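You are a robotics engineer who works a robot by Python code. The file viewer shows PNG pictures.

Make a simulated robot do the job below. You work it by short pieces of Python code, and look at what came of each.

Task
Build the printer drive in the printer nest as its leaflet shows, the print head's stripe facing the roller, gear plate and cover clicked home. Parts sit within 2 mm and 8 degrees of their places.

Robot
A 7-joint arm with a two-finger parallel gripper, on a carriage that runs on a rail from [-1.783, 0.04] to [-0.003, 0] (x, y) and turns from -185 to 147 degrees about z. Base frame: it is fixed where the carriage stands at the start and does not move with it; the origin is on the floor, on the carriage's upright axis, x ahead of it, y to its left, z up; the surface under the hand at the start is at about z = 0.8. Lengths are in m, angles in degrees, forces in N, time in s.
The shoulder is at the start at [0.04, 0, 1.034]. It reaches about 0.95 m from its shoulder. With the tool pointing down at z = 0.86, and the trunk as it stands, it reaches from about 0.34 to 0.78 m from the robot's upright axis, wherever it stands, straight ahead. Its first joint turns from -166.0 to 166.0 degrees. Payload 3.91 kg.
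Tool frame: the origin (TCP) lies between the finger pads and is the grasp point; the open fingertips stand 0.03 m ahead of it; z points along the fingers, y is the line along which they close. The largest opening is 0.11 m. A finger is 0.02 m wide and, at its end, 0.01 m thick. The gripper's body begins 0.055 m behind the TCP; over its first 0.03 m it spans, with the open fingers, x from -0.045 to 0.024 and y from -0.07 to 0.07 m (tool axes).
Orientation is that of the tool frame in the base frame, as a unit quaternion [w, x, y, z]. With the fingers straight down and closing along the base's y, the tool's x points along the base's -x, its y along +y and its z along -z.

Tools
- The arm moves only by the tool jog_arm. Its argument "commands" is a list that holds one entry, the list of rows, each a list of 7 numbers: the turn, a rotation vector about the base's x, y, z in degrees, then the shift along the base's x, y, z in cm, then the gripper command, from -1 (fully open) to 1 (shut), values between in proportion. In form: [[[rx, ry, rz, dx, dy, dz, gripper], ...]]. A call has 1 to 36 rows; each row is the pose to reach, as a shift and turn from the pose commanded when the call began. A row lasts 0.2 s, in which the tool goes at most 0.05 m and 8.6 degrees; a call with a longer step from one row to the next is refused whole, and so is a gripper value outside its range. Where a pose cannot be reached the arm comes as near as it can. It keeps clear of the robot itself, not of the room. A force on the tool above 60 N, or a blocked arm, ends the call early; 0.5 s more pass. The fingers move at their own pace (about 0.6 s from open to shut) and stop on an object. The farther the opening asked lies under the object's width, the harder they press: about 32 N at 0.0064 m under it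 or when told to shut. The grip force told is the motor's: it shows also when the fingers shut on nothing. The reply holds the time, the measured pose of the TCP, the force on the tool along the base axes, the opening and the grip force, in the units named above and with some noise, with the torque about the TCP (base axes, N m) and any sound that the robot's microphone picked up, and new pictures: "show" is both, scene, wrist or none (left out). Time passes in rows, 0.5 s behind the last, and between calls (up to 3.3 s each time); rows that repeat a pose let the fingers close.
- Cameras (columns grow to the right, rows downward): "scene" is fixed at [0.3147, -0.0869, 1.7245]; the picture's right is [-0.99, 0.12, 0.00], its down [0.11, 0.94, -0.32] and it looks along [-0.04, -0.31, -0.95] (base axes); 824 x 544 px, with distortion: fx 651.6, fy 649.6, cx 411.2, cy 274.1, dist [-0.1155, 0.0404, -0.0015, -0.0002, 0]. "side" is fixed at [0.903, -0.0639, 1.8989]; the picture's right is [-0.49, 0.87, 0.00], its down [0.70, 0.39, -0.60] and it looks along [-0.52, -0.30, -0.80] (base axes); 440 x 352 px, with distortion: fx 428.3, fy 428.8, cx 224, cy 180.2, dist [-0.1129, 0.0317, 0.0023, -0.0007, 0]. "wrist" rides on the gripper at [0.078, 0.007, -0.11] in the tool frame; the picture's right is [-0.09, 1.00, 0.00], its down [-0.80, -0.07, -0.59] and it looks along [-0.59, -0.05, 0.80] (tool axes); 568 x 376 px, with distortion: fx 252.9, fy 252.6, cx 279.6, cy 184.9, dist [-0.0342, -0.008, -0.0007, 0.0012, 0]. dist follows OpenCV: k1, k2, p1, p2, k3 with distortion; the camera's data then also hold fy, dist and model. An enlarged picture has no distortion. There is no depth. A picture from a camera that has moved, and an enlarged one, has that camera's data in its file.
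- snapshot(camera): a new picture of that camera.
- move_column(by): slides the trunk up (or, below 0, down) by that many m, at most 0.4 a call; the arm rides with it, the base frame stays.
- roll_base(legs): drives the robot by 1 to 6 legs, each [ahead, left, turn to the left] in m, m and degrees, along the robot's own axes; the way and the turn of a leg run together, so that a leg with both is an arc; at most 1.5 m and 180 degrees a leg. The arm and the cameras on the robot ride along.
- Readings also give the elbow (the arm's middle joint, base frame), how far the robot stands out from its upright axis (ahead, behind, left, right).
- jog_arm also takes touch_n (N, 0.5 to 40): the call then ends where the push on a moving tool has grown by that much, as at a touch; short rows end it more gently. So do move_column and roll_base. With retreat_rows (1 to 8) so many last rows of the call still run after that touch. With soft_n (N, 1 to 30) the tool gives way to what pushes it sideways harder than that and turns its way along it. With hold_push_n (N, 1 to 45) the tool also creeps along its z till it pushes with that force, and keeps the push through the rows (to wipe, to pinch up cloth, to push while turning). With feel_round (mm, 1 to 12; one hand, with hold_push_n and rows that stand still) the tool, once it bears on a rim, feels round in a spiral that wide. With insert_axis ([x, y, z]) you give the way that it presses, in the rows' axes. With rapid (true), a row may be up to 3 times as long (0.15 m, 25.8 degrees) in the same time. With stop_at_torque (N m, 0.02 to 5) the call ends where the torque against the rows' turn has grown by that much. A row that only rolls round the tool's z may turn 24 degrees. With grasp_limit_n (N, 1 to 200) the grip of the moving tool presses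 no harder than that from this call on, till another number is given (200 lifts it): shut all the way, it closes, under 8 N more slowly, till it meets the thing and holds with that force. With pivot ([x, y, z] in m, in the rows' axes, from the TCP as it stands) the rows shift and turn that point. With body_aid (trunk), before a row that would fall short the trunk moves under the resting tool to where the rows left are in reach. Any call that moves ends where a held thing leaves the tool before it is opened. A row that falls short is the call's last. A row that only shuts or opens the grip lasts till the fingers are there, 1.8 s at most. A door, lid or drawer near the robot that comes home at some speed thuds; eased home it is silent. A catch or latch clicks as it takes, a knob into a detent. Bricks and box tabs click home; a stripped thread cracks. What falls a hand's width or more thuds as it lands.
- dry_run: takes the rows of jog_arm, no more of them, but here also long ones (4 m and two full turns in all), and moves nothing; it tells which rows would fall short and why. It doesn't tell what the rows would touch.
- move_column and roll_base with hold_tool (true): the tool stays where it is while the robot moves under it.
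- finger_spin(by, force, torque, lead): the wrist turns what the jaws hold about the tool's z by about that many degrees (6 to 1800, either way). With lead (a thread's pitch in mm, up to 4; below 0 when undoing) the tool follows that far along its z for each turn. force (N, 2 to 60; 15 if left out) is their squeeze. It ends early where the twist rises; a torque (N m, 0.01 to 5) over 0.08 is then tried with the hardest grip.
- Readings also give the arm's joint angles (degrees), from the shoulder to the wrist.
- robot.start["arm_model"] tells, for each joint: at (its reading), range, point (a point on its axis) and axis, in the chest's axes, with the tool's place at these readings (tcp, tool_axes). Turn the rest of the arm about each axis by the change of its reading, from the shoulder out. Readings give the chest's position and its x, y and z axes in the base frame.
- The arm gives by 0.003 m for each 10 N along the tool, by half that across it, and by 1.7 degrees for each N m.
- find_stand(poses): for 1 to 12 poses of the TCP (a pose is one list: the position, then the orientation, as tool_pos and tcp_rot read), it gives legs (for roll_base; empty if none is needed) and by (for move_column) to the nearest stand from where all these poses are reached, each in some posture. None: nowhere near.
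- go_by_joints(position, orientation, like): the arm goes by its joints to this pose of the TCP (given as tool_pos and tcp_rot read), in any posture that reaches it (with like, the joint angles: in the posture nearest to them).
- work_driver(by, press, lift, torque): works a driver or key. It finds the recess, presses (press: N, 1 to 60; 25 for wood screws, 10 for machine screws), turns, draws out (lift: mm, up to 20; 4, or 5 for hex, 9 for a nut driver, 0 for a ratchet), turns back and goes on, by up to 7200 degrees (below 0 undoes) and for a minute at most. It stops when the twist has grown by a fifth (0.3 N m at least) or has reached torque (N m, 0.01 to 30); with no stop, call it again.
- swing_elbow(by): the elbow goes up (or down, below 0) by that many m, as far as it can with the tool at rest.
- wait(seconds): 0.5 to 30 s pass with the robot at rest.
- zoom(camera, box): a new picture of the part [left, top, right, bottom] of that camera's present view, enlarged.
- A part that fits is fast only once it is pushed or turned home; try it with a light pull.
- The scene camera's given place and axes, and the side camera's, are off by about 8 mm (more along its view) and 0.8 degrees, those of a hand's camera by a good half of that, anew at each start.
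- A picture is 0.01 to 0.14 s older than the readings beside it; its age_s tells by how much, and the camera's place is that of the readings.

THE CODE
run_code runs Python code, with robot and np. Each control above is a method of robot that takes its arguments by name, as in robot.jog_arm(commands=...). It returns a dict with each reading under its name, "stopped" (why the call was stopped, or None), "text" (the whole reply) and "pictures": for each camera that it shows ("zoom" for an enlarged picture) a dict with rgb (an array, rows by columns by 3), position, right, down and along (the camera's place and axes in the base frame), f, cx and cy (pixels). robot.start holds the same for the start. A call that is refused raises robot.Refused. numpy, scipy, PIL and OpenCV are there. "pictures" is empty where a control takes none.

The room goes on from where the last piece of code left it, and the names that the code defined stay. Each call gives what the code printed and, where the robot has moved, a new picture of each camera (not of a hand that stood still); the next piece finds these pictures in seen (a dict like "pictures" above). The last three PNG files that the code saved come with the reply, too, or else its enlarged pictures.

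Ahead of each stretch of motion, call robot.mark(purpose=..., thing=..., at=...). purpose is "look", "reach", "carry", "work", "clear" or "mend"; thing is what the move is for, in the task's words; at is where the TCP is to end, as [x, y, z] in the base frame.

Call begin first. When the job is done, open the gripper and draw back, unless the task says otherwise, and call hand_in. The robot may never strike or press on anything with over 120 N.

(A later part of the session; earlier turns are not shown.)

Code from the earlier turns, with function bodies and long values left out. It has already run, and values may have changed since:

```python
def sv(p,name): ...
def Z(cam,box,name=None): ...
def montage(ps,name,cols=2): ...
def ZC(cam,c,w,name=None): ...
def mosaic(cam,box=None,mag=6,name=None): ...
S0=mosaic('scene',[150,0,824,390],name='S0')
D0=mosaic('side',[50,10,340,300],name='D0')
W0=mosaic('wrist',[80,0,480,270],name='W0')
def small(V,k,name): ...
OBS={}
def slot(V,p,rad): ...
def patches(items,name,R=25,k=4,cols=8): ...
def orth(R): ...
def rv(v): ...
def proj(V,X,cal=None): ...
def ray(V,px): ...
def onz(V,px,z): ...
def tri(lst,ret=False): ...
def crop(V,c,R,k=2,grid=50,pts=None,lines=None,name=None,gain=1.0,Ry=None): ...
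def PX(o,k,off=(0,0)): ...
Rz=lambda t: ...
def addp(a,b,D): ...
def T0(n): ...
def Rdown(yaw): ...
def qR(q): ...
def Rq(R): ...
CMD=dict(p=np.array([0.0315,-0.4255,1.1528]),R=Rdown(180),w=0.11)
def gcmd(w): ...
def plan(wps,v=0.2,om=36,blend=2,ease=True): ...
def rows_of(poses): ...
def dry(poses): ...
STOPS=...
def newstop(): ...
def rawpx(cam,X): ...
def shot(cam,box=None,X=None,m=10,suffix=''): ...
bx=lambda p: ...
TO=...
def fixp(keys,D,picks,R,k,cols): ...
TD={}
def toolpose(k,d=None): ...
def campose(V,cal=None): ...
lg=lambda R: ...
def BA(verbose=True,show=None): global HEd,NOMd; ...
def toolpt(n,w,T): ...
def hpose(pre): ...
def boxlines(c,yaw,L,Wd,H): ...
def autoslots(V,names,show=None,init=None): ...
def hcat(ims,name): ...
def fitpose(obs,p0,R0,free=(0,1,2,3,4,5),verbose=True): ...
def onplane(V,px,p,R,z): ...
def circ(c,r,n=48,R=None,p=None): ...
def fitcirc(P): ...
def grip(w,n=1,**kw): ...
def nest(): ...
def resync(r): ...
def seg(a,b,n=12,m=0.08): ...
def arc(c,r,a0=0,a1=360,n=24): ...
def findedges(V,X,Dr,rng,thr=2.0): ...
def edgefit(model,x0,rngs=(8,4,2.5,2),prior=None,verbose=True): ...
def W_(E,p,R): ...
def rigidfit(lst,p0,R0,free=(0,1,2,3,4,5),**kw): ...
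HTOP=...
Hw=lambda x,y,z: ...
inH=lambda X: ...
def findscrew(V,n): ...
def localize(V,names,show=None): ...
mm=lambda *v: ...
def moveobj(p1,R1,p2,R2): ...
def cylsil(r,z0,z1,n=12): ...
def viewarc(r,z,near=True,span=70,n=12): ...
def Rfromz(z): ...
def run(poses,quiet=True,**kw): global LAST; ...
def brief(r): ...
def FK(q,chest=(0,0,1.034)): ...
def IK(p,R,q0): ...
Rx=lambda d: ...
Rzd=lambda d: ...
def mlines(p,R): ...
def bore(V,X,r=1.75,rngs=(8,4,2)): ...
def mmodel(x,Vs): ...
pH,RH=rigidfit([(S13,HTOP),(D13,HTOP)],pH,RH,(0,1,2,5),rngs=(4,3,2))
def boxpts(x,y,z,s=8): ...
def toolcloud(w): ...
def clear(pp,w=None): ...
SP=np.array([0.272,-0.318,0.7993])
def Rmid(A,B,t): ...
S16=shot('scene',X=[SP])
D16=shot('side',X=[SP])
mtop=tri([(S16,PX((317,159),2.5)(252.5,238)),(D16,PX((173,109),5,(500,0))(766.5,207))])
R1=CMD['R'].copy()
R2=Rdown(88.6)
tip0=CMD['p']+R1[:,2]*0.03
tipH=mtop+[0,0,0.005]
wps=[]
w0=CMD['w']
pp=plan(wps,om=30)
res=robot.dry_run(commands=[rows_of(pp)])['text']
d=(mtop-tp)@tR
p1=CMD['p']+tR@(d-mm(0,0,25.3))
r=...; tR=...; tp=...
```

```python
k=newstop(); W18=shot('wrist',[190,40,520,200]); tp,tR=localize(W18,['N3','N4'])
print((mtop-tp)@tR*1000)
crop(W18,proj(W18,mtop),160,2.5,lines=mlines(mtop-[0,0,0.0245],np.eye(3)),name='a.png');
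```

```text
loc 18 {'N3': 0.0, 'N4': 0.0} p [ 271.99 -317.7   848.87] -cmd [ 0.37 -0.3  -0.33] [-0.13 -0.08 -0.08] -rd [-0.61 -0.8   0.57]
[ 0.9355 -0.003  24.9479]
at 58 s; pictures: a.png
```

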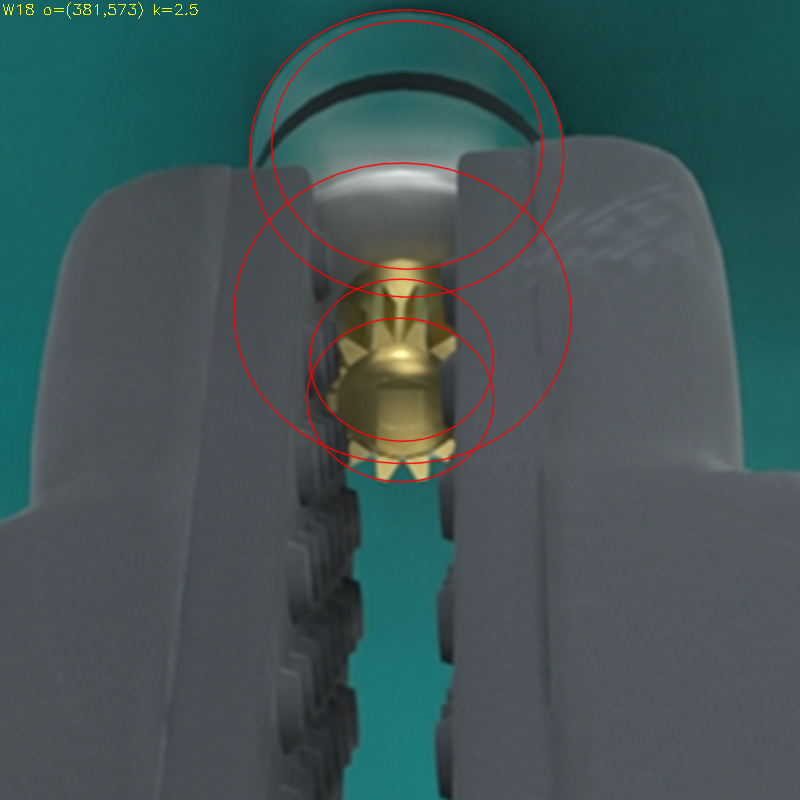

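```python
tgt=Hw(-16.2,5.9-0.85,0)+[0.0003,0.0002,0]; p1=CMD['p'].copy()
robot.mark(purpose='carry',thing='motor',at=(tgt+[0,0,0.0315]).tolist())
r=run(plan([(p1+[0,0,0.02],None,None,0.08),([p1[0]+0.01,p1[1]-0.005,0.94],None,None,0.17),([tgt[0],tgt[1],0.94],None,None,0.15),([tgt[0],tgt[1],0.9258],None,None,0.05)])); brief(r)
k=newstop(); W19=shot('wrist',[190,40,400,200]); D19=shot('side',X=[[0.37,-0.36,0.84],[0.36,-0.36,0.9]]); S19=shot('scene',X=[[0.37,-0.36,0.86]])
tp,tR=localize(W19,['N1','N2','N3','N4'])
pm=tp+tR@mm(0.85,0,49.45); L=mlines(pm,tR@Rdown(90).T); print(inH(pm))
hcat([crop(W19,proj(W19,tgt+[0,0,.005]),200,1.6,lines=L+[circ(mm(-16.2,5.9,-11.5),.0096,R=RH,p=pH)]),crop(D19,proj(D19,tgt+[0,0,.005]),50,5,Ry=64,lines=L),crop(S19,proj(S19,tgt+[0,0,.005]),100,2.5,Ry=128,lines=L)],'a.png')
```

```text
t 60.2 cmd [ 352.8 -358.2  925.8] pos [0.3529, -0.3582, 0.9267] F [0.6, -0.6, 1.0] T [0.03, 0.02, 0.03] w 0.0048 gf 14.5 {}
loc 19 {'N1': 0.3, 'N2': 1.2, 'N3': 0.3, 'N4': 0.1} p [ 352.53 -358.56  927.19] -cmd [-0.3  -0.36  1.39] [-0.15 -0.03 -0.1 ] -rd [-0.37 -0.36  0.49]
[-16.1661   5.6071   4.4235]
at 60 s; pictures: scene, wrist, side, a.png
```

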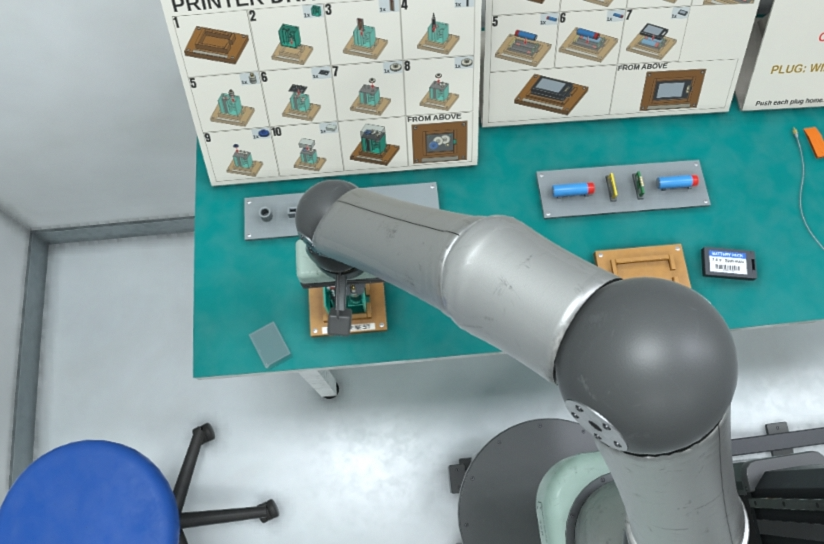

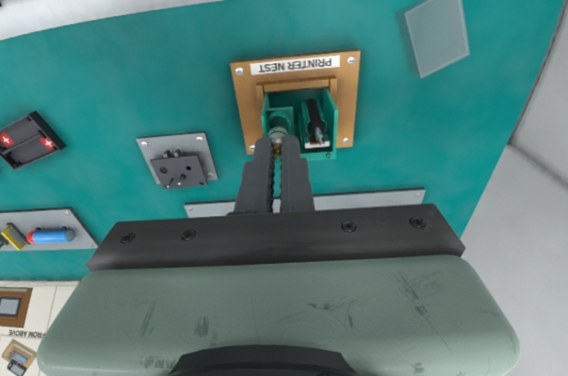

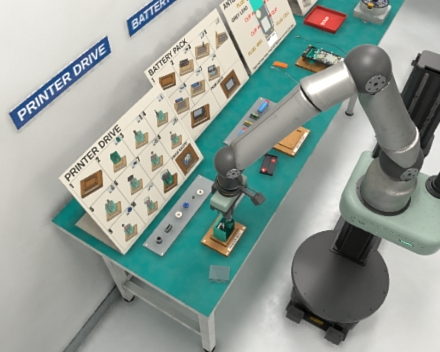

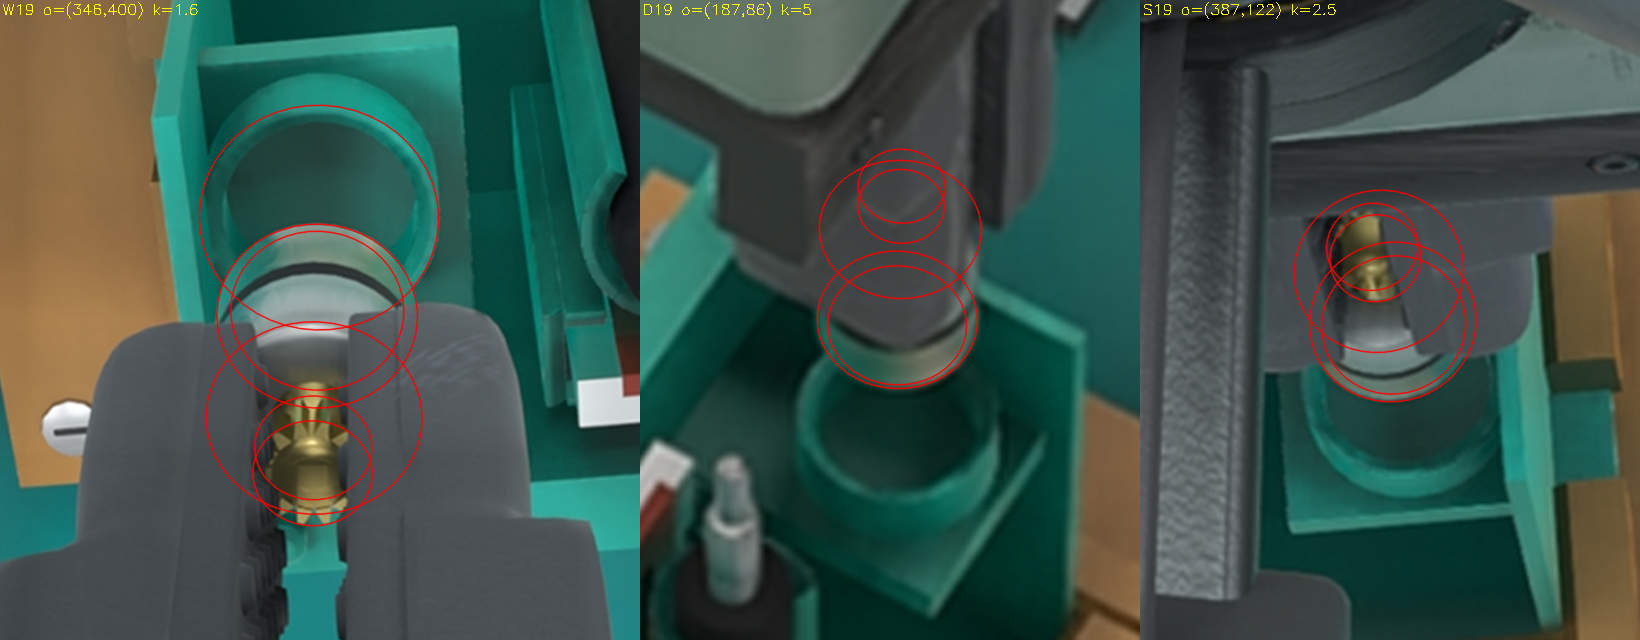

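```python
p1=CMD['p']+mm(-0.15,0.1,0)
r=run(plan([(p1-[0,0,0.013],None,None,0.025),(p1-[0,0,0.0228],None,None,0.01)],blend=1),touch_n=5); brief(r)
k=newstop(); W20=shot('wrist',[130,40,400,200]); tp,tR=localize(W20,['N1','N3','N4','G4'])
pm=tp+tR@mm(0.85,0,49.45); L=mlines(pm,tR@Rdown(90).T); print(inH(pm))
crop(W20,proj(W20,tgt+[0,0,-.005]),200,1.6,name='a.png');
```

```text
STOPPED stopped in row 9: the force on the tool changed by as much as was asked; the commanded pose now lies on the row's line, as far along as the tool got
t 62.7 cmd [ 352.7 -358.1  904.9] pos [0.3527, -0.3568, 0.9049] F [0.3, 0.1, -0.8] T [0.02, 0.0, -0.02] w 0.0048 gf 14.3 {}
loc 20 {'N1': 0.1, 'N3': 0.5, 'N4': 0.1, 'G4': 0.3} p [ 352.39 -357.36  905.24] -cmd [-0.29  0.73  0.34] [-0.29 -0.01 -0.12] -rd [-0.31 -0.56  0.34]
[-16.345    6.6808 -17.5324]
at 63 s; pictures: scene, wrist, side, a.png
```

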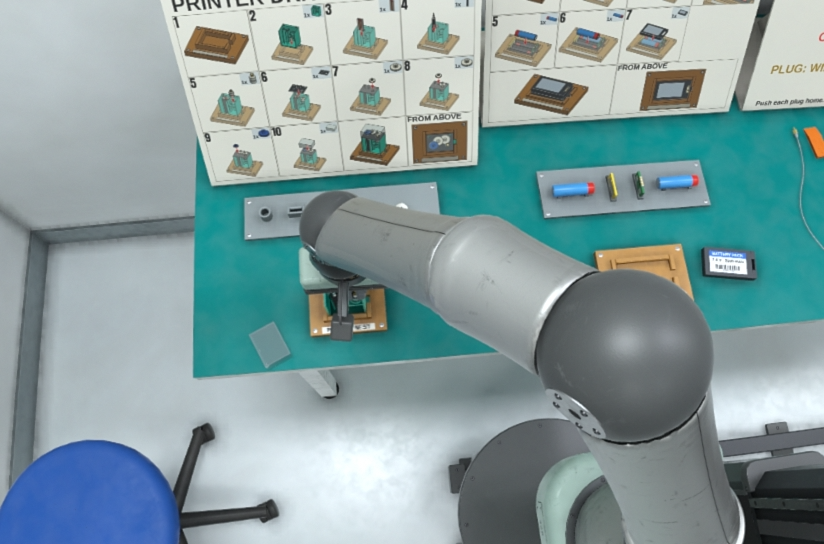

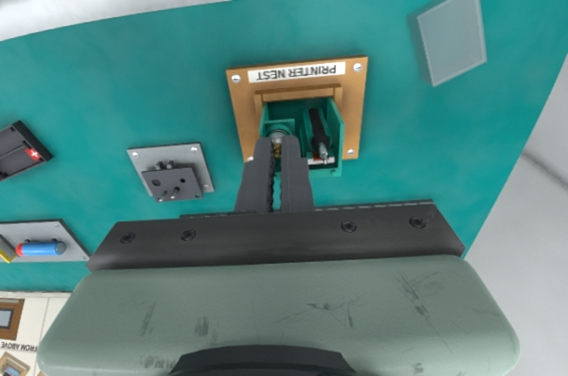

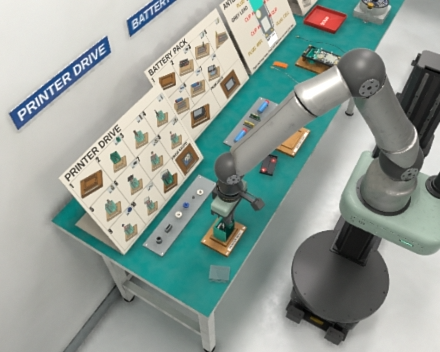

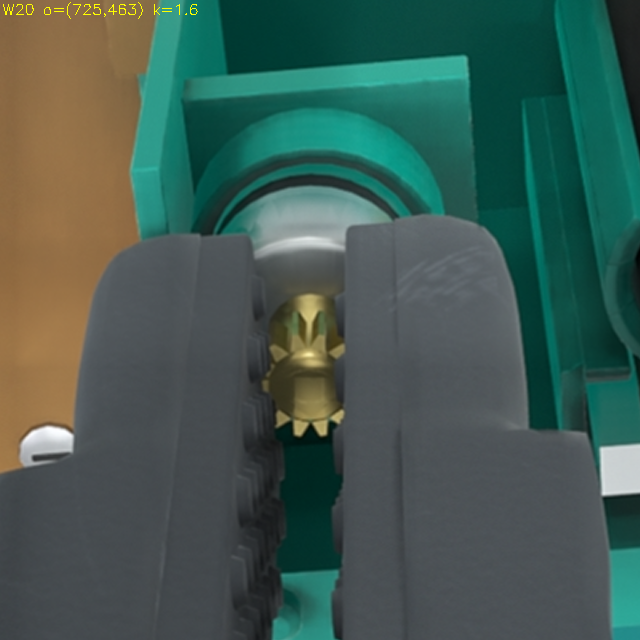

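```python
cP=np.mean([T0(n) for n in('pBL','pBR','pFR','pFL')],0)
W20b=shot('wrist',[120,140,225,205],suffix='b'); D20=shot('side',X=[cP])
def pmodel(x,Vs):
    p=cP+x[:3]; R=Rz(x[3]); y=x*1000
    E=np.vstack([arc((21+y[4],-16+y[5],0),2.5+y[6]),arc((-21-y[4],-16+y[5],0),2.5+y[6]),arc((12.4+y[7],5.25+y[8],0),3.0+y[9]),arc((-16.1+y[10],5.95+y[11],0),4.6+y[12]),seg((-27,-20,0),(27,-20,0)),seg((-27,-20,0),(-27,20,0)),seg((27,-20,0),(27,20,0)),seg((27,20,0),(-27,20,0))])
    return [(V,W_(E,p,R)) for V in Vs]
x=edgefit(lambda x:pmodel(x,[S0,D0,W20b,W0]),np.zeros(13),rngs=(5,3,2)); print(x*1000,np.degrees(x[3]))
pP=cP+x[:3]; RP=Rz(x[3]); print(pP)
for n in('ppin1','ppin2','pcol'): print(n,(T0(n)-pP)@RP*1000)
def plines(p,R): return boxlines(p,R,.054,.04,.002)+[circ(mm(*c),r/1000,R=R,p=p) for c,r in(((21,-16,0),2.5),((-21,-16,0),2.5),((12.4,5.25,0),3),((-16.1,5.95,0),4.6),((-10.3,-6.1,0),1.5),((-10.3,-6.1,14.5),1.5),((3.4,-4.1,14),1.5),((3.4,-4.1,3.7),3))]
hcat([crop(W20b,proj(W20b,pP),220,2,Ry=160,lines=plines(pP,RP),gain=1.4),crop(W20b,proj(W20b,pP),220,2,Ry=160,gain=1.4)],'a.png')
```

```text
edgefit n 551 med 0.39 in<1px 0.89
[ 0.1078 -0.0697  0.8953  1.6313 -0.0944  0.0506 -0.1884 -0.048   0.0054 -0.0734  0.0057  0.0826 -0.1341] 0.09346927623950026
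[ 0.2342 -0.4202  0.8152]
ppin1 [-10.3814  -5.9408  14.6647]
ppin2 [ 3.2422 -3.985  13.8766]
pcol [ 3.2406 -3.9782  3.1259]
at 63 s; pictures: a.png
```

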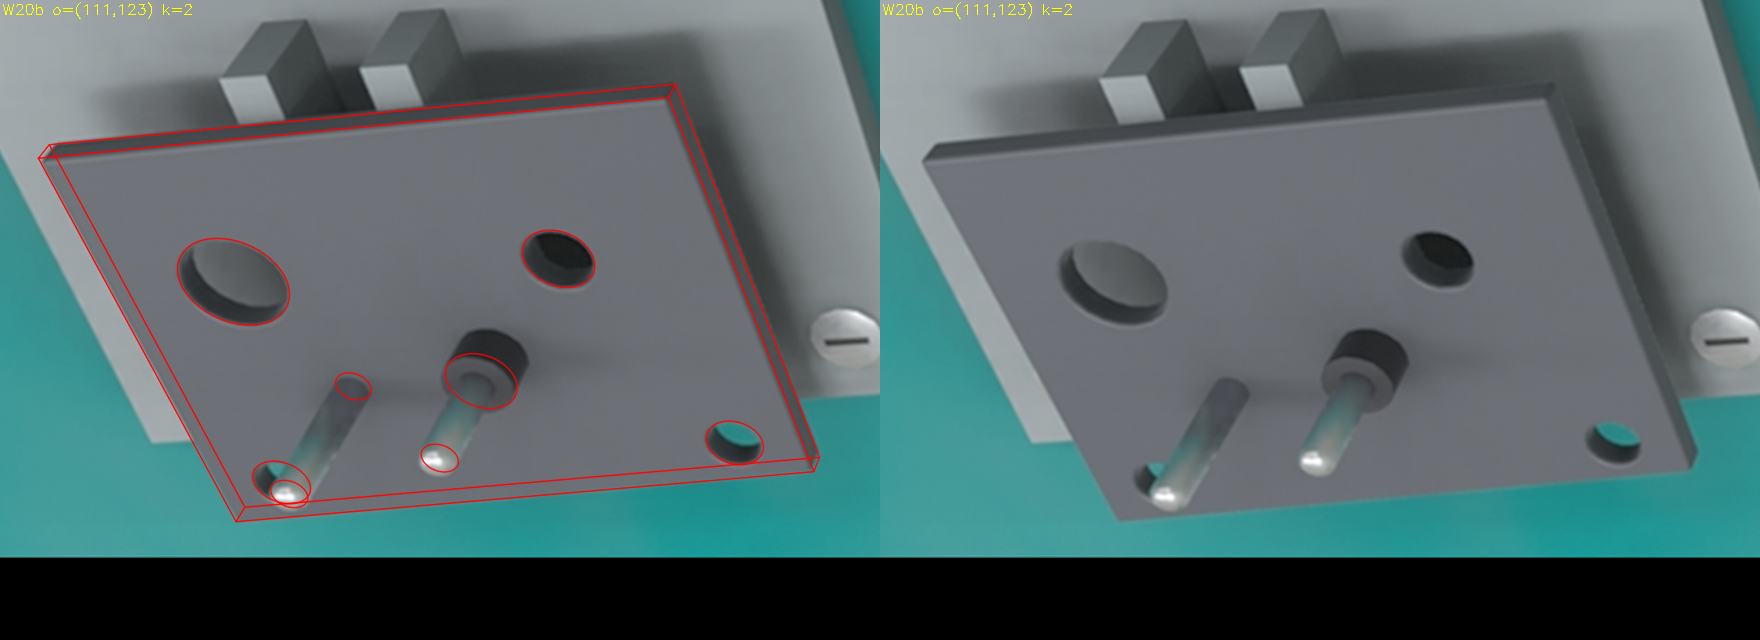

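```python
PIN1=np.array([-10.35,-6.0]); PIN2=np.array([3.3,-4.0]); gl=(PIN1+PIN2)/2; ang=np.degrees(np.arctan2(*(PIN2-PIN1)[::-1]))
gP=pP+RP@mm(gl[0]+0.5,gl[1]+0.07,5.5+30.5)
robot.mark(purpose='clear',thing='motor',at=(CMD['p']+[0,0,0.025]).tolist())
r=grip(0.015); brief(r)
robot.mark(purpose='reach',thing='gear plate',at=gP.tolist())
pp=plan([(CMD['p']+[0,0,0.025],None,None,0.08),(gP+[0,0,0.045],Rdown(180.1+ang),0.018),(gP,None,None,0.06)])
r=run(pp); brief(r)
k=newstop(); W21=shot('wrist',[190,40,400,200]); S21=shot('scene',X=[[0.37,-0.36,0.84]]); D21=shot('side',X=[[0.37,-0.36,0.84]])
tp,tR=localize(W21,['G1','G2','G3','G4'])
PTOP=np.vstack([arc((20.95,-16,0),2.3),arc((-20.95,-16,0),2.3),arc((12.35,5.25,0),2.93),arc((-16.1,6.0,0),4.47),seg((-27,-20,0),(27,-20,0)),seg((-27,-20,0),(-27,20,0)),seg((27,-20,0),(27,20,0)),seg((27,20,0),(-27,20,0))])
for P in(PIN1,PIN2): print((pP+RP@mm(*P,0)-tp)@tR*1000)
hcat([crop(W21,proj(W21,pP),330,1,lines=plines(pP,RP)),crop(S21,proj(S21,pH-[0,0,.03]),140,2,Ry=165),crop(D21,proj(D21,pH-[0,0,.03]),85,3,Ry=110)],'a.png')
```

```text
t 63.2 cmd [ 352.7 -358.1  904.9] pos [0.3514, -0.3574, 0.9054] F [-0.2, -0.3, -0.1] T [-0.01, 0.03, 0.0] w 0.0148 gf 0.1 {'mean force': [-0.06, -0.5, -0.04]}
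t 67.9 cmd [ 231.1 -425.1  851.2] pos [0.2312, -0.4258, 0.852] F [-0.2, -0.4, -0.1] T [-0.02, -0.02, 0.04] w 0.0178 gf 0.1 {}
loc 21 {'G3': 0.1, 'G4': 0.2} p [ 232.2  -425.72  855.02] -cmd [ 1.05 -0.62  3.77] [ 0.02 -0.15 -0.19] -rd [1.   0.08 3.02]
[ 8.4635  0.7479 39.7515]
[-5.3321  0.7928 39.7887]
at 68 s; pictures: scene, wrist, side, a.png
```

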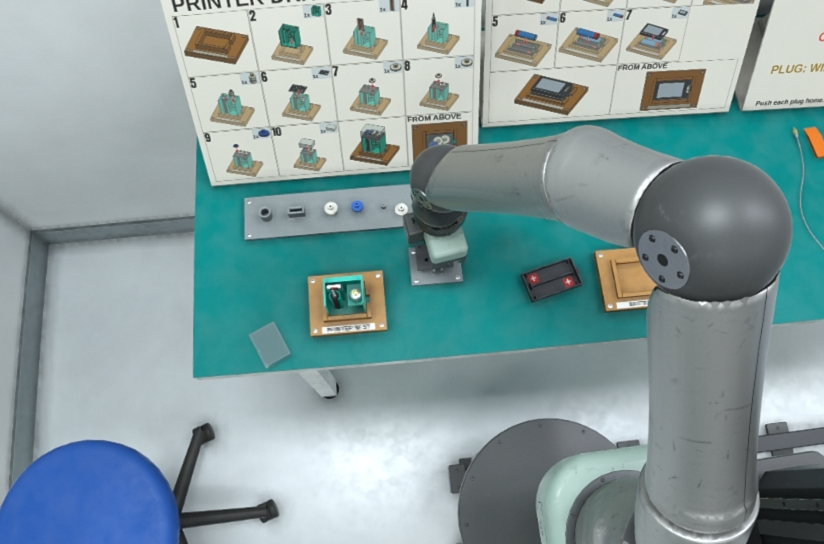

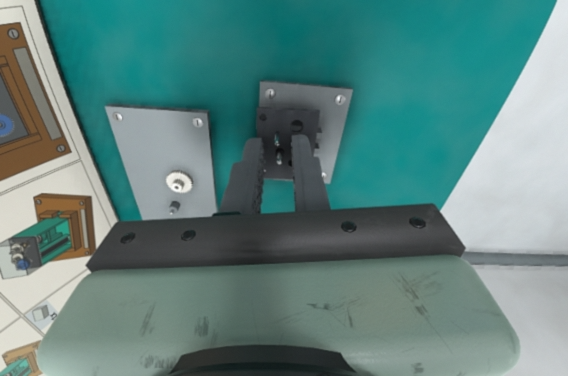

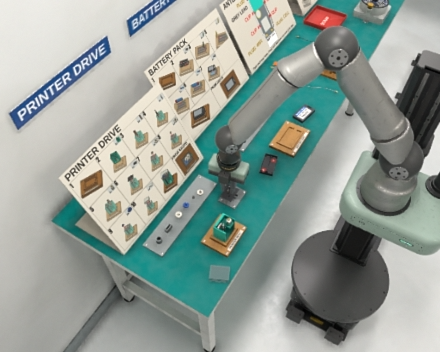

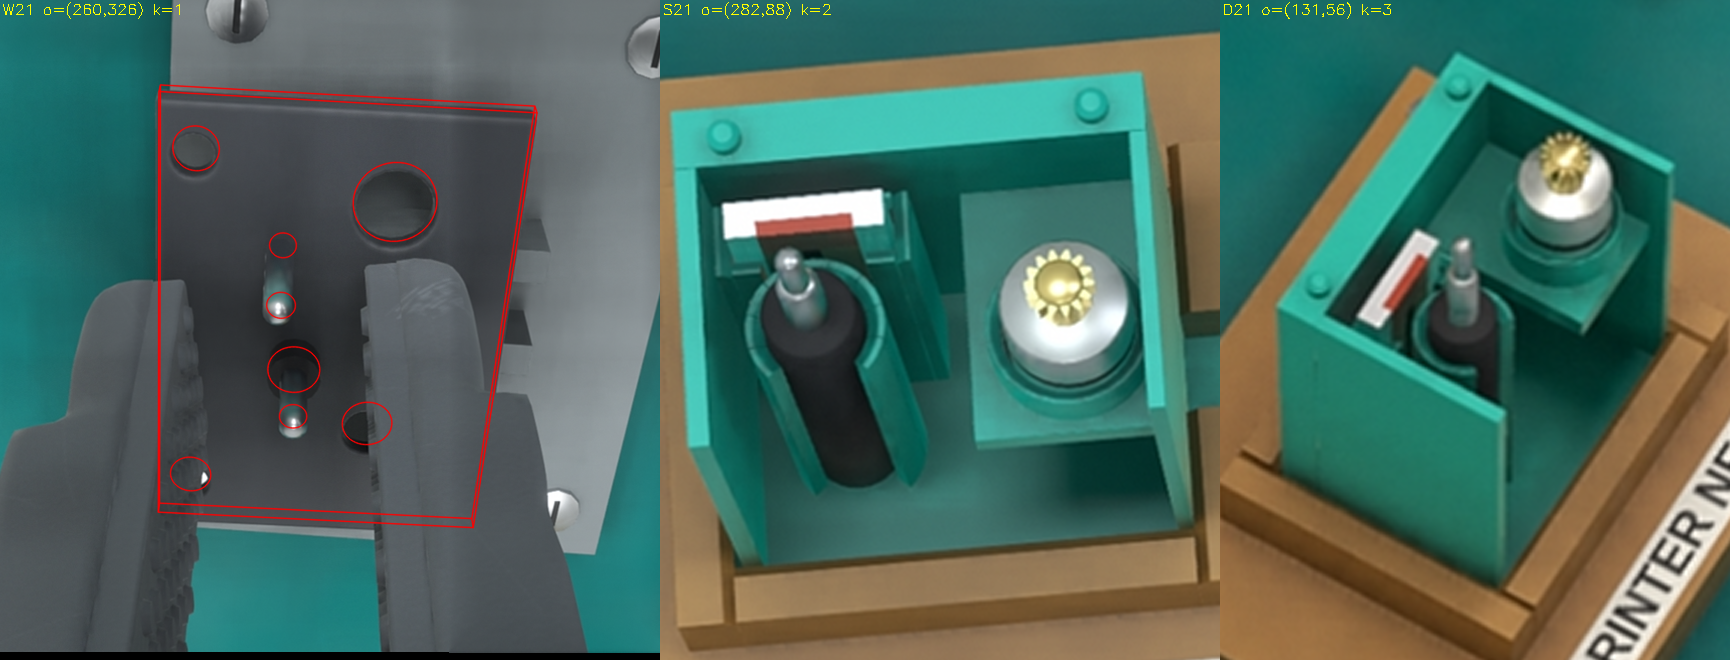

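```python
for n in('G1','G2','G3','G4'): OBS.pop(('W21',n),None)
W21=shot('wrist',[100,70,380,200]); TD[21]=np.zeros(6); autoslots(W21,['G2'])
tp,tR=localize(W21,['G3','T2','T3'])
q,Q=rigidfit([(W21,PTOP)],pP,RP,(0,1,5),rngs=(6,4,2))
for P in(PIN1,PIN2): print((q+Q@mm(*P,0)-tp)@tR*1000)
pH,RH=rigidfit([(S21,HTOP),(D21,HTOP)],pH,RH,(0,1,2,5),rngs=(4,3,2))
a=PX((282,88),2,(660,0)); b=PX((131,56),3,(1220,0)); print('roller tip',inH(tri([(S21,a(787.5,258)),(D21,b(1462.5,244))])),'shoulder',inH(tri([(S21,a(795,284)),(D21,b(1462.5,276))])),'pinion',inH(tri([(S21,a(1058.5,283)),(D21,b(1565.5,155))])))
crop(W21,proj(W21,pP),260,1.5,lines=plines(q,Q),gain=1.5,name='a.png');
```

```text
loc 21 {'G2': 0.4, 'G3': 3.0, 'T3': 0.2} p [ 232.27 -425.6   852.9 ] -cmd [ 1.12 -0.5   1.66] [ 0.18 -0.12 -0.54] -rd [1.07 0.2  0.9 ]
edgefit n 94 med 0.6 in<1px 0.77
  pose [ 234.2816 -420.0397  815.2459] rpy [ 0.    0.   -0.12]
[ 8.4241  0.6244 37.6388]
[-5.3713  0.7023 37.6749]
edgefit n 168 med 0.24 in<1px 1.0
  pose [ 368.6002 -363.801   873.1808] rpy [ 0.    0.   -1.32]
roller tip [12.6879  4.947  19.8069] shoulder [12.8816  5.1756 10.6559] pinion [-16.241    6.415    6.3704]
at 68 s; pictures: a.png
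```

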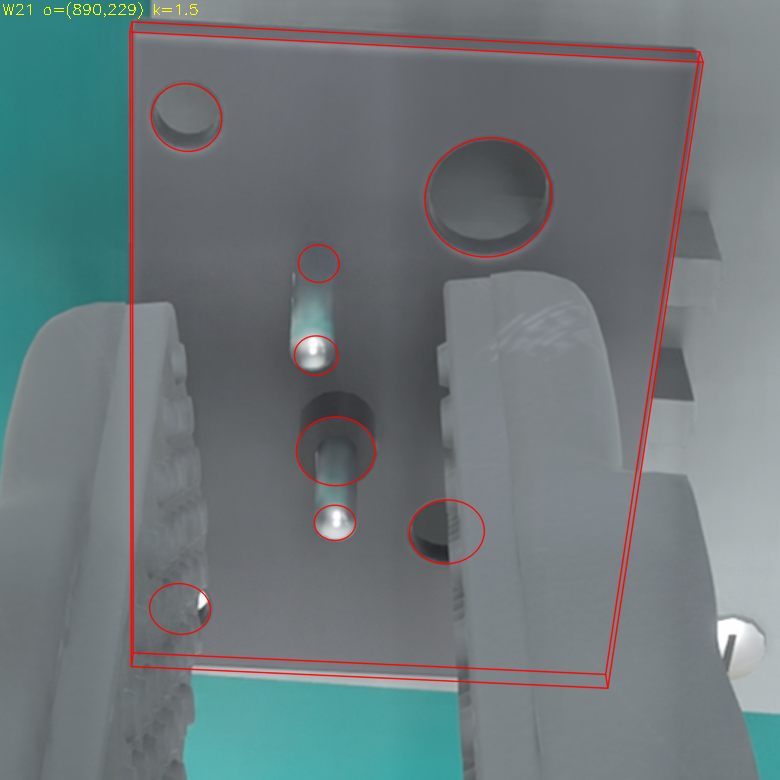

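```python
OBS.pop(('W21','G3'))
p1=CMD['p']+tR@mm(1.0,0.6,1.2)
r=run([(p1,CMD['R'],0.011),(p1,CMD['R'],0.007)]+[(p1,CMD['R'],0)]*2,grasp_limit_n=30); brief(r)
k=newstop(); W22=shot('wrist',[190,70,380,200]); TD[22]=np.r_[tp+p1-STOPS[21]['cmd'][0]-STOPS[22]['rd'][0],lg(tR@STOPS[22]['rd'][1].T)]
q2,Q2=rigidfit([(W22,PTOP)],q,Q,(0,1,2,5),rngs=(10,6,4,2)); tp,tR=toolpose(22)
for P in(PIN1,PIN2): print((q2+Q2@mm(*P,0)-tp)@tR*1000)
crop(W22,proj(W22,pP),260,1.5,lines=plines(q2,Q2),gain=1.5,name='a.png');
```

```text
t 68.8 cmd [ 230.1 -424.6  850. ] pos [0.2313, -0.425, 0.8511] F [0.2, 0.5, 0.5] T [0.01, -0.01, 0.0] w 0.0019 gf 31.9 {'mean force': [-0.01, 0.49, -0.03]}
edgefit n 75 med 0.68 in<1px 0.69
  pose [ 233.7281 -420.1909  816.7654] rpy [ 0.    0.   -2.25]
[ 8.1491  0.3709 34.9184]
[-5.6397 -0.0651 34.953 ]
at 69 s; pictures: scene, wrist, side, a.png
```

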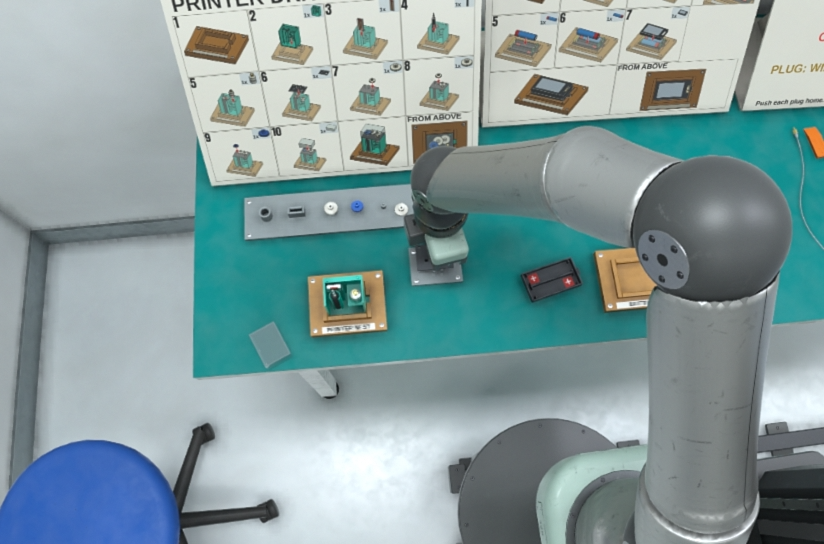

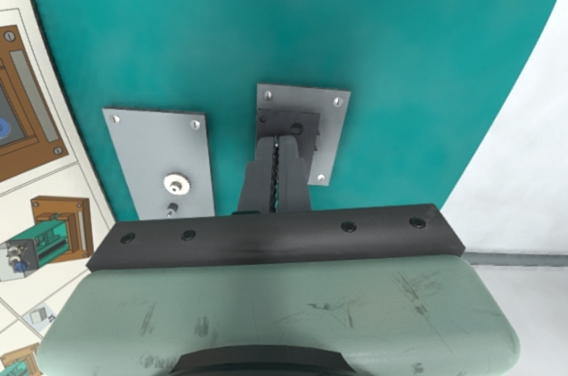

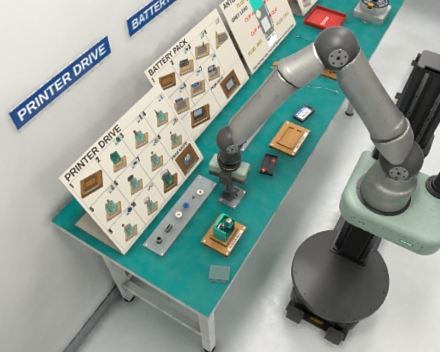

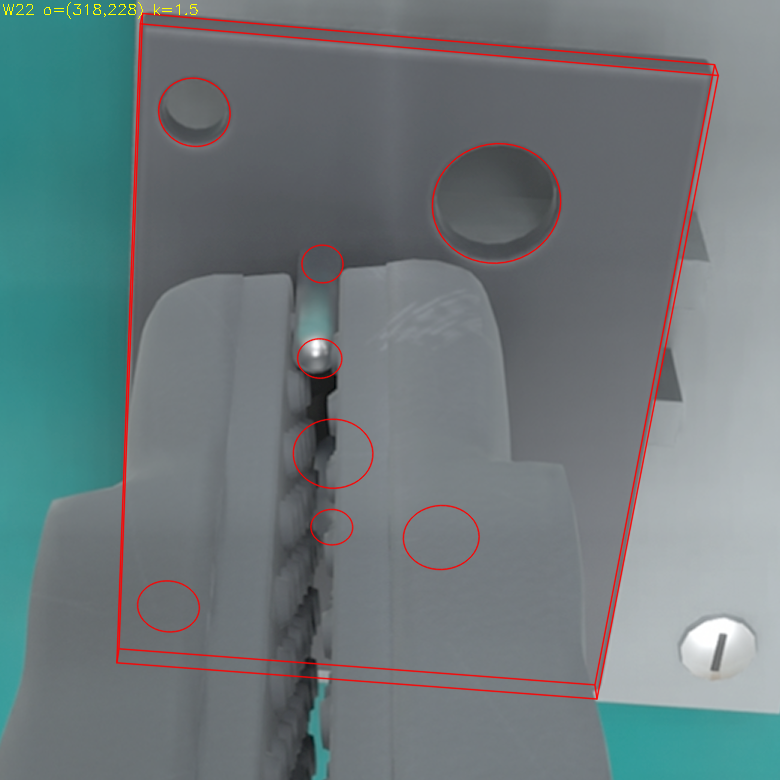

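```python
q2[2]=0.8155; q2[0]+=0.0006
pa,Ra=moveobj(q2,Q2,Hw(0,0,26.5),RH); pa+=[0.001,-0.0005,0.001]; p1=CMD['p'].copy()
robot.mark(purpose='carry',thing='gear plate',at=(pa-[0,0,0.0245]).tolist())
r=run(plan([(p1+[0,0,0.015],None,None,0.06),([p1[0]+0.035,p1[1]+0.015,pa[2]+0.012],Rmid(CMD['R'],Ra,0.5),None,0.17),(pa+[0,0,0.012],Ra,None,0.15),(pa,None,None,0.04)])); brief(r)
k=newstop(); W23=shot('wrist',[190,0,390,200]); D23=shot('side',X=[[0.37,-0.36,0.84],[0.36,-0.36,0.9]]); S23=shot('scene',X=[[0.37,-0.36,0.87]])
tp,tR=localize(W23,['N2','N3','N4'])
def hidden(V,X,marg=1.0):
    k=V['stop']; p,R=toolpose(k); h=STOPS[k]['w']*500; c=(campose(V)[0]-p)@R*1000; Y=(X-p)@R*1000; d=Y-c; out=np.zeros(len(X),bool)
    B=[((-24,-58,-100),(24,58,-55)),((-46,-17,-100),(-24,17,-55))]
    for s in(1,-1):
        for x_,t,z0,z1 in((10,10.5,10,30.5),(10.7,16.5,-55,13)):
            ys=sorted((s*h,s*(h+t))); B.append(((-x_,ys[0],z0),(x_,ys[1],z1)))
    if V['cam']!='wrist': B+=[((-40,-40,-250),(40,40,-100)),((20,0,-140),(90,20,-95)),((70,-7,-150),(105,27,-112))]
    for lo,hi in B:
        t0=(np.array(lo)-marg-c)/d; t1=(np.array(hi)+marg-c)/d; a=np.minimum(t0,t1).max(1); b=np.maximum(t0,t1).min(1); out|=(a<b)&(a<1)&(b>0)
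    return out
def vis(V,E,p,R): return E[~hidden(V,p+E[:,:3]@R.T)]
def boxsil(V,p,R,L,Wd,H,n=16):
    c=(campose(V)[0]-p)@R*1000; a,b=L/2,Wd/2; E=[]
    for s in(1,-1):
        z=-H if s*c[0]>a else 0; E.append(seg((s*a,-b,z),(s*a,b,z),n,.04))
        z=-H if s*c[1]>b else 0; E.append(seg((-a,s*b,z),(a,s*b,z),n,.04))
    return np.vstack(E)
PHOLES=np.vstack([arc((20.95,-16,0),2.3),arc((-20.95,-16,0),2.3),arc((12.35,5.25,0),2.93),arc((-16.1,6.0,0),4.47)])
t2,T2=toolpose(22); q3=tp+tR@T2.T@(q2-t2); Q3=tR@T2.T@Q2
hcat([crop(W23,proj(W23,q3),300,1.1,lines=plines(q3,Q3)[:2],gain=1.3),crop(S23,proj(S23,q3),140,2,Ry=165,lines=plines(q3,Q3)[:2]),crop(D23,proj(D23,q3),85,3,Ry=110,lines=plines(q3,Q3)[:2])],'a.png')
```

```text
t 71.5 cmd [ 365.4 -368.8  935.2] pos [0.3657, -0.3697, 0.9354] F [-0.3, -0.2, 0.1] T [0.03, -0.01, 0.0] w 0.0019 gf 31.9 {}
loc 23 {'N2': 0.3, 'N3': 0.8, 'N4': 0.5} p [ 365.64 -369.6   936.41] -cmd [ 0.22 -0.79  1.19] [ 0.01 -0.11 -0.06] -rd [-0.06  0.1   1.01]
at 72 s; pictures: scene, wrist, side, a.png
```

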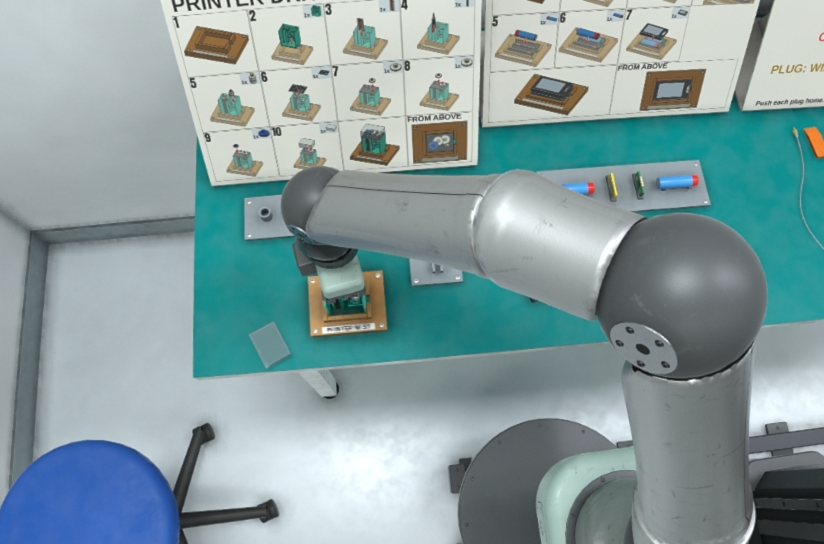

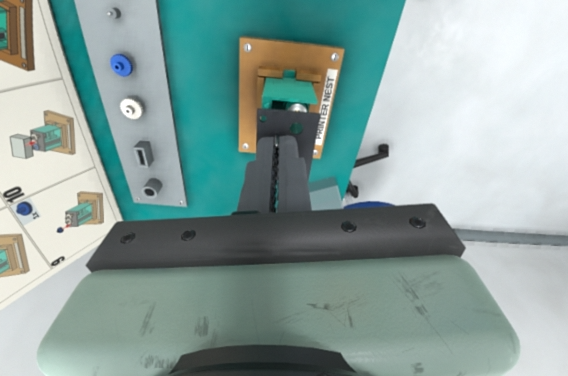

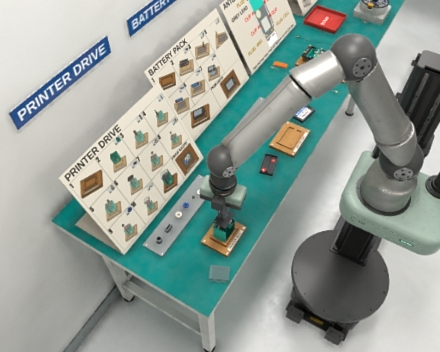

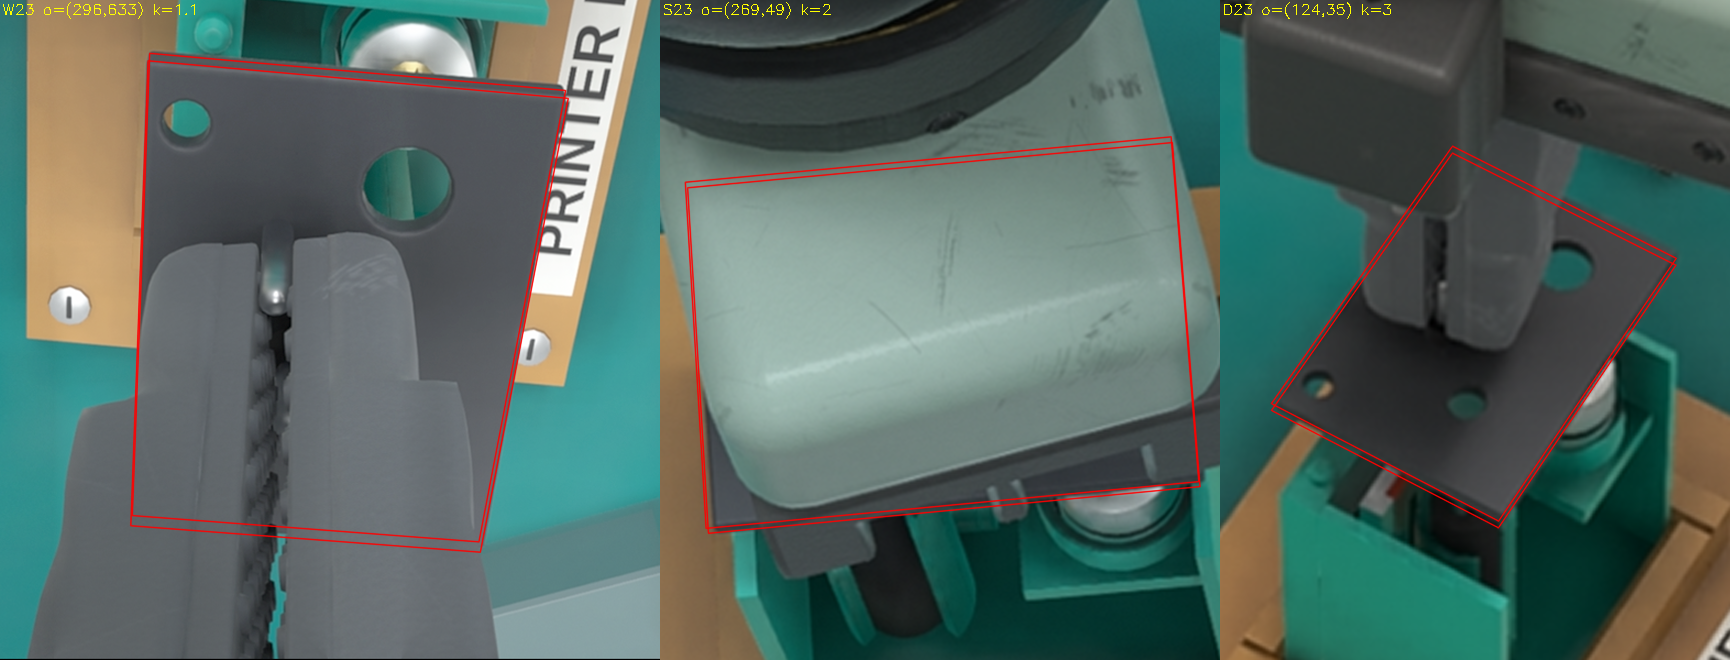

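```python
a=PX((124,35),3,(1220,0)); TO['D23','m2']=a(1569,108); TO['D23','m3']=a(1709,152)
autoslots(W23,['N1']); tp,tR=localize(W23,['N2','N3','N4'])
def platefit(Vs,q3,Q3,free=(0,1,2,3,4,5)):
    for rngs in((8,5,3),(3,2)):
        q3,Q3=rigidfit([(V,vis(V,np.vstack([PHOLES,boxsil(V,q3,Q3,53.9,39.9,2)]),q3,Q3)) for V in Vs],q3,Q3,free,rngs=rngs)
    print('  inH',inH(q3),'rot',np.degrees(lg(RH.T@Q3)).round(2)); return q3,Q3
q3,Q3=platefit([W23,D23],q3,Q3)
for P in(PIN1,PIN2): print((q3+Q3@mm(*P,0)-tp)@tR*1000)
hcat([crop(W23,proj(W23,q3),300,1.3,lines=plines(q3,Q3),gain=1.3),crop(D23,proj(D23,q3),78,5,lines=plines(q3,Q3),gain=1.3)],'a.png')
```

```text
loc 23 {'N1': 0.2, 'N2': 0.8, 'N3': 0.3, 'N4': 0.3, 'm2': 0.3, 'm3': 0.3} p [ 365.21 -369.76  936.39] -cmd [-0.21 -0.94  1.16] [ 0.08 -0.29 -0.06] -rd [-0.49 -0.06  0.99]
edgefit n 171 med 0.26 in<1px 0.8
  pose [ 367.7825 -364.692   900.2138] rpy [-0.34  0.8  -0.32]
edgefit n 157 med 0.23 in<1px 0.9
  pose [ 367.7969 -364.7039  900.1791] rpy [-0.24  0.71 -0.29]
  inH [-0.7823 -0.9211 26.9983] rot [-0.24  0.71  1.03]
[ 8.0179  0.3577 36.0139]
[-5.7723  0.0534 36.2629]
at 72 s; pictures: a.png
```

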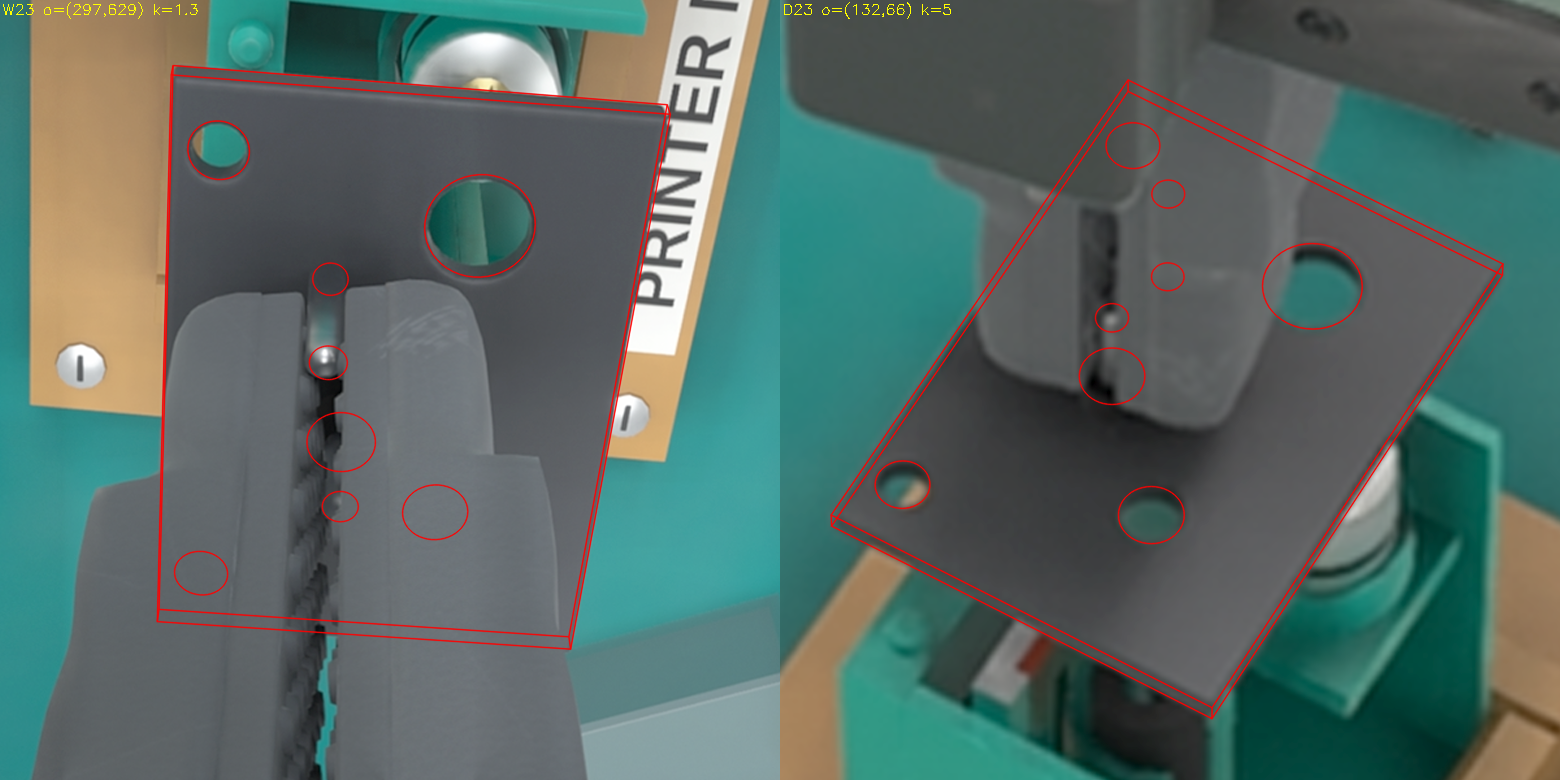

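```python
pa,Ra=moveobj(q3,Q3,Hw(0.1,-0.3,24),RH@rv([0,np.radians(0.15),0]))
r=run(plan([(pa,Ra,None,0.015),(pa-[0,0,0.0172],None,None,0.016)],blend=1),touch_n=4); brief(r)
t2,T2=tp,tR
k=newstop(); W24=shot('wrist',[190,0,390,200]); D24=shot('side',X=[[0.37,-0.36,0.84],[0.36,-0.36,0.9]])
tp,tR=localize(W24,['N1','N2','N3','N4'])
q3,Q3=platefit([W24,D24],tp+tR@T2.T@(q3-t2),tR@T2.T@Q3)
hcat([crop(W24,proj(W24,q3-[.01,0,0]),300,1.3,lines=boxlines(pH,RH,.054,.04,.062)[:1],gain=1.3),crop(D24,proj(D24,q3),78,5,gain=1.3)],'a.png')
```

```text
t 73.4 cmd [ 365.9 -368.3  915. ] pos [0.3662, -0.3672, 0.9153] F [0.5, 0.3, 0.0] T [0.02, 0.01, 0.04] w 0.0019 gf 32.1 {}
loc 24 {'N1': 0.4, 'N2': 0.3, 'N3': 0.2, 'N4': 0.4} p [ 365.41 -367.49  916.2 ] -cmd [-0.49  0.82  1.21] [ 0.13 -0.18  0.05] -rd [-0.79 -0.29  0.9 ]
edgefit n 148 med 0.36 in<1px 0.89
  pose [ 368.7738 -362.4546  880.1366] rpy [ 1.01 -0.69 -1.41]
edgefit n 140 med 0.3 in<1px 0.91
  pose [ 368.7884 -362.4573  880.1613] rpy [ 0.97 -0.75 -1.44]
  inH [0.1573 1.3477 6.9805] rot [ 0.97 -0.76 -0.11]
at 73 s; pictures: scene, wrist, side, a.png
```

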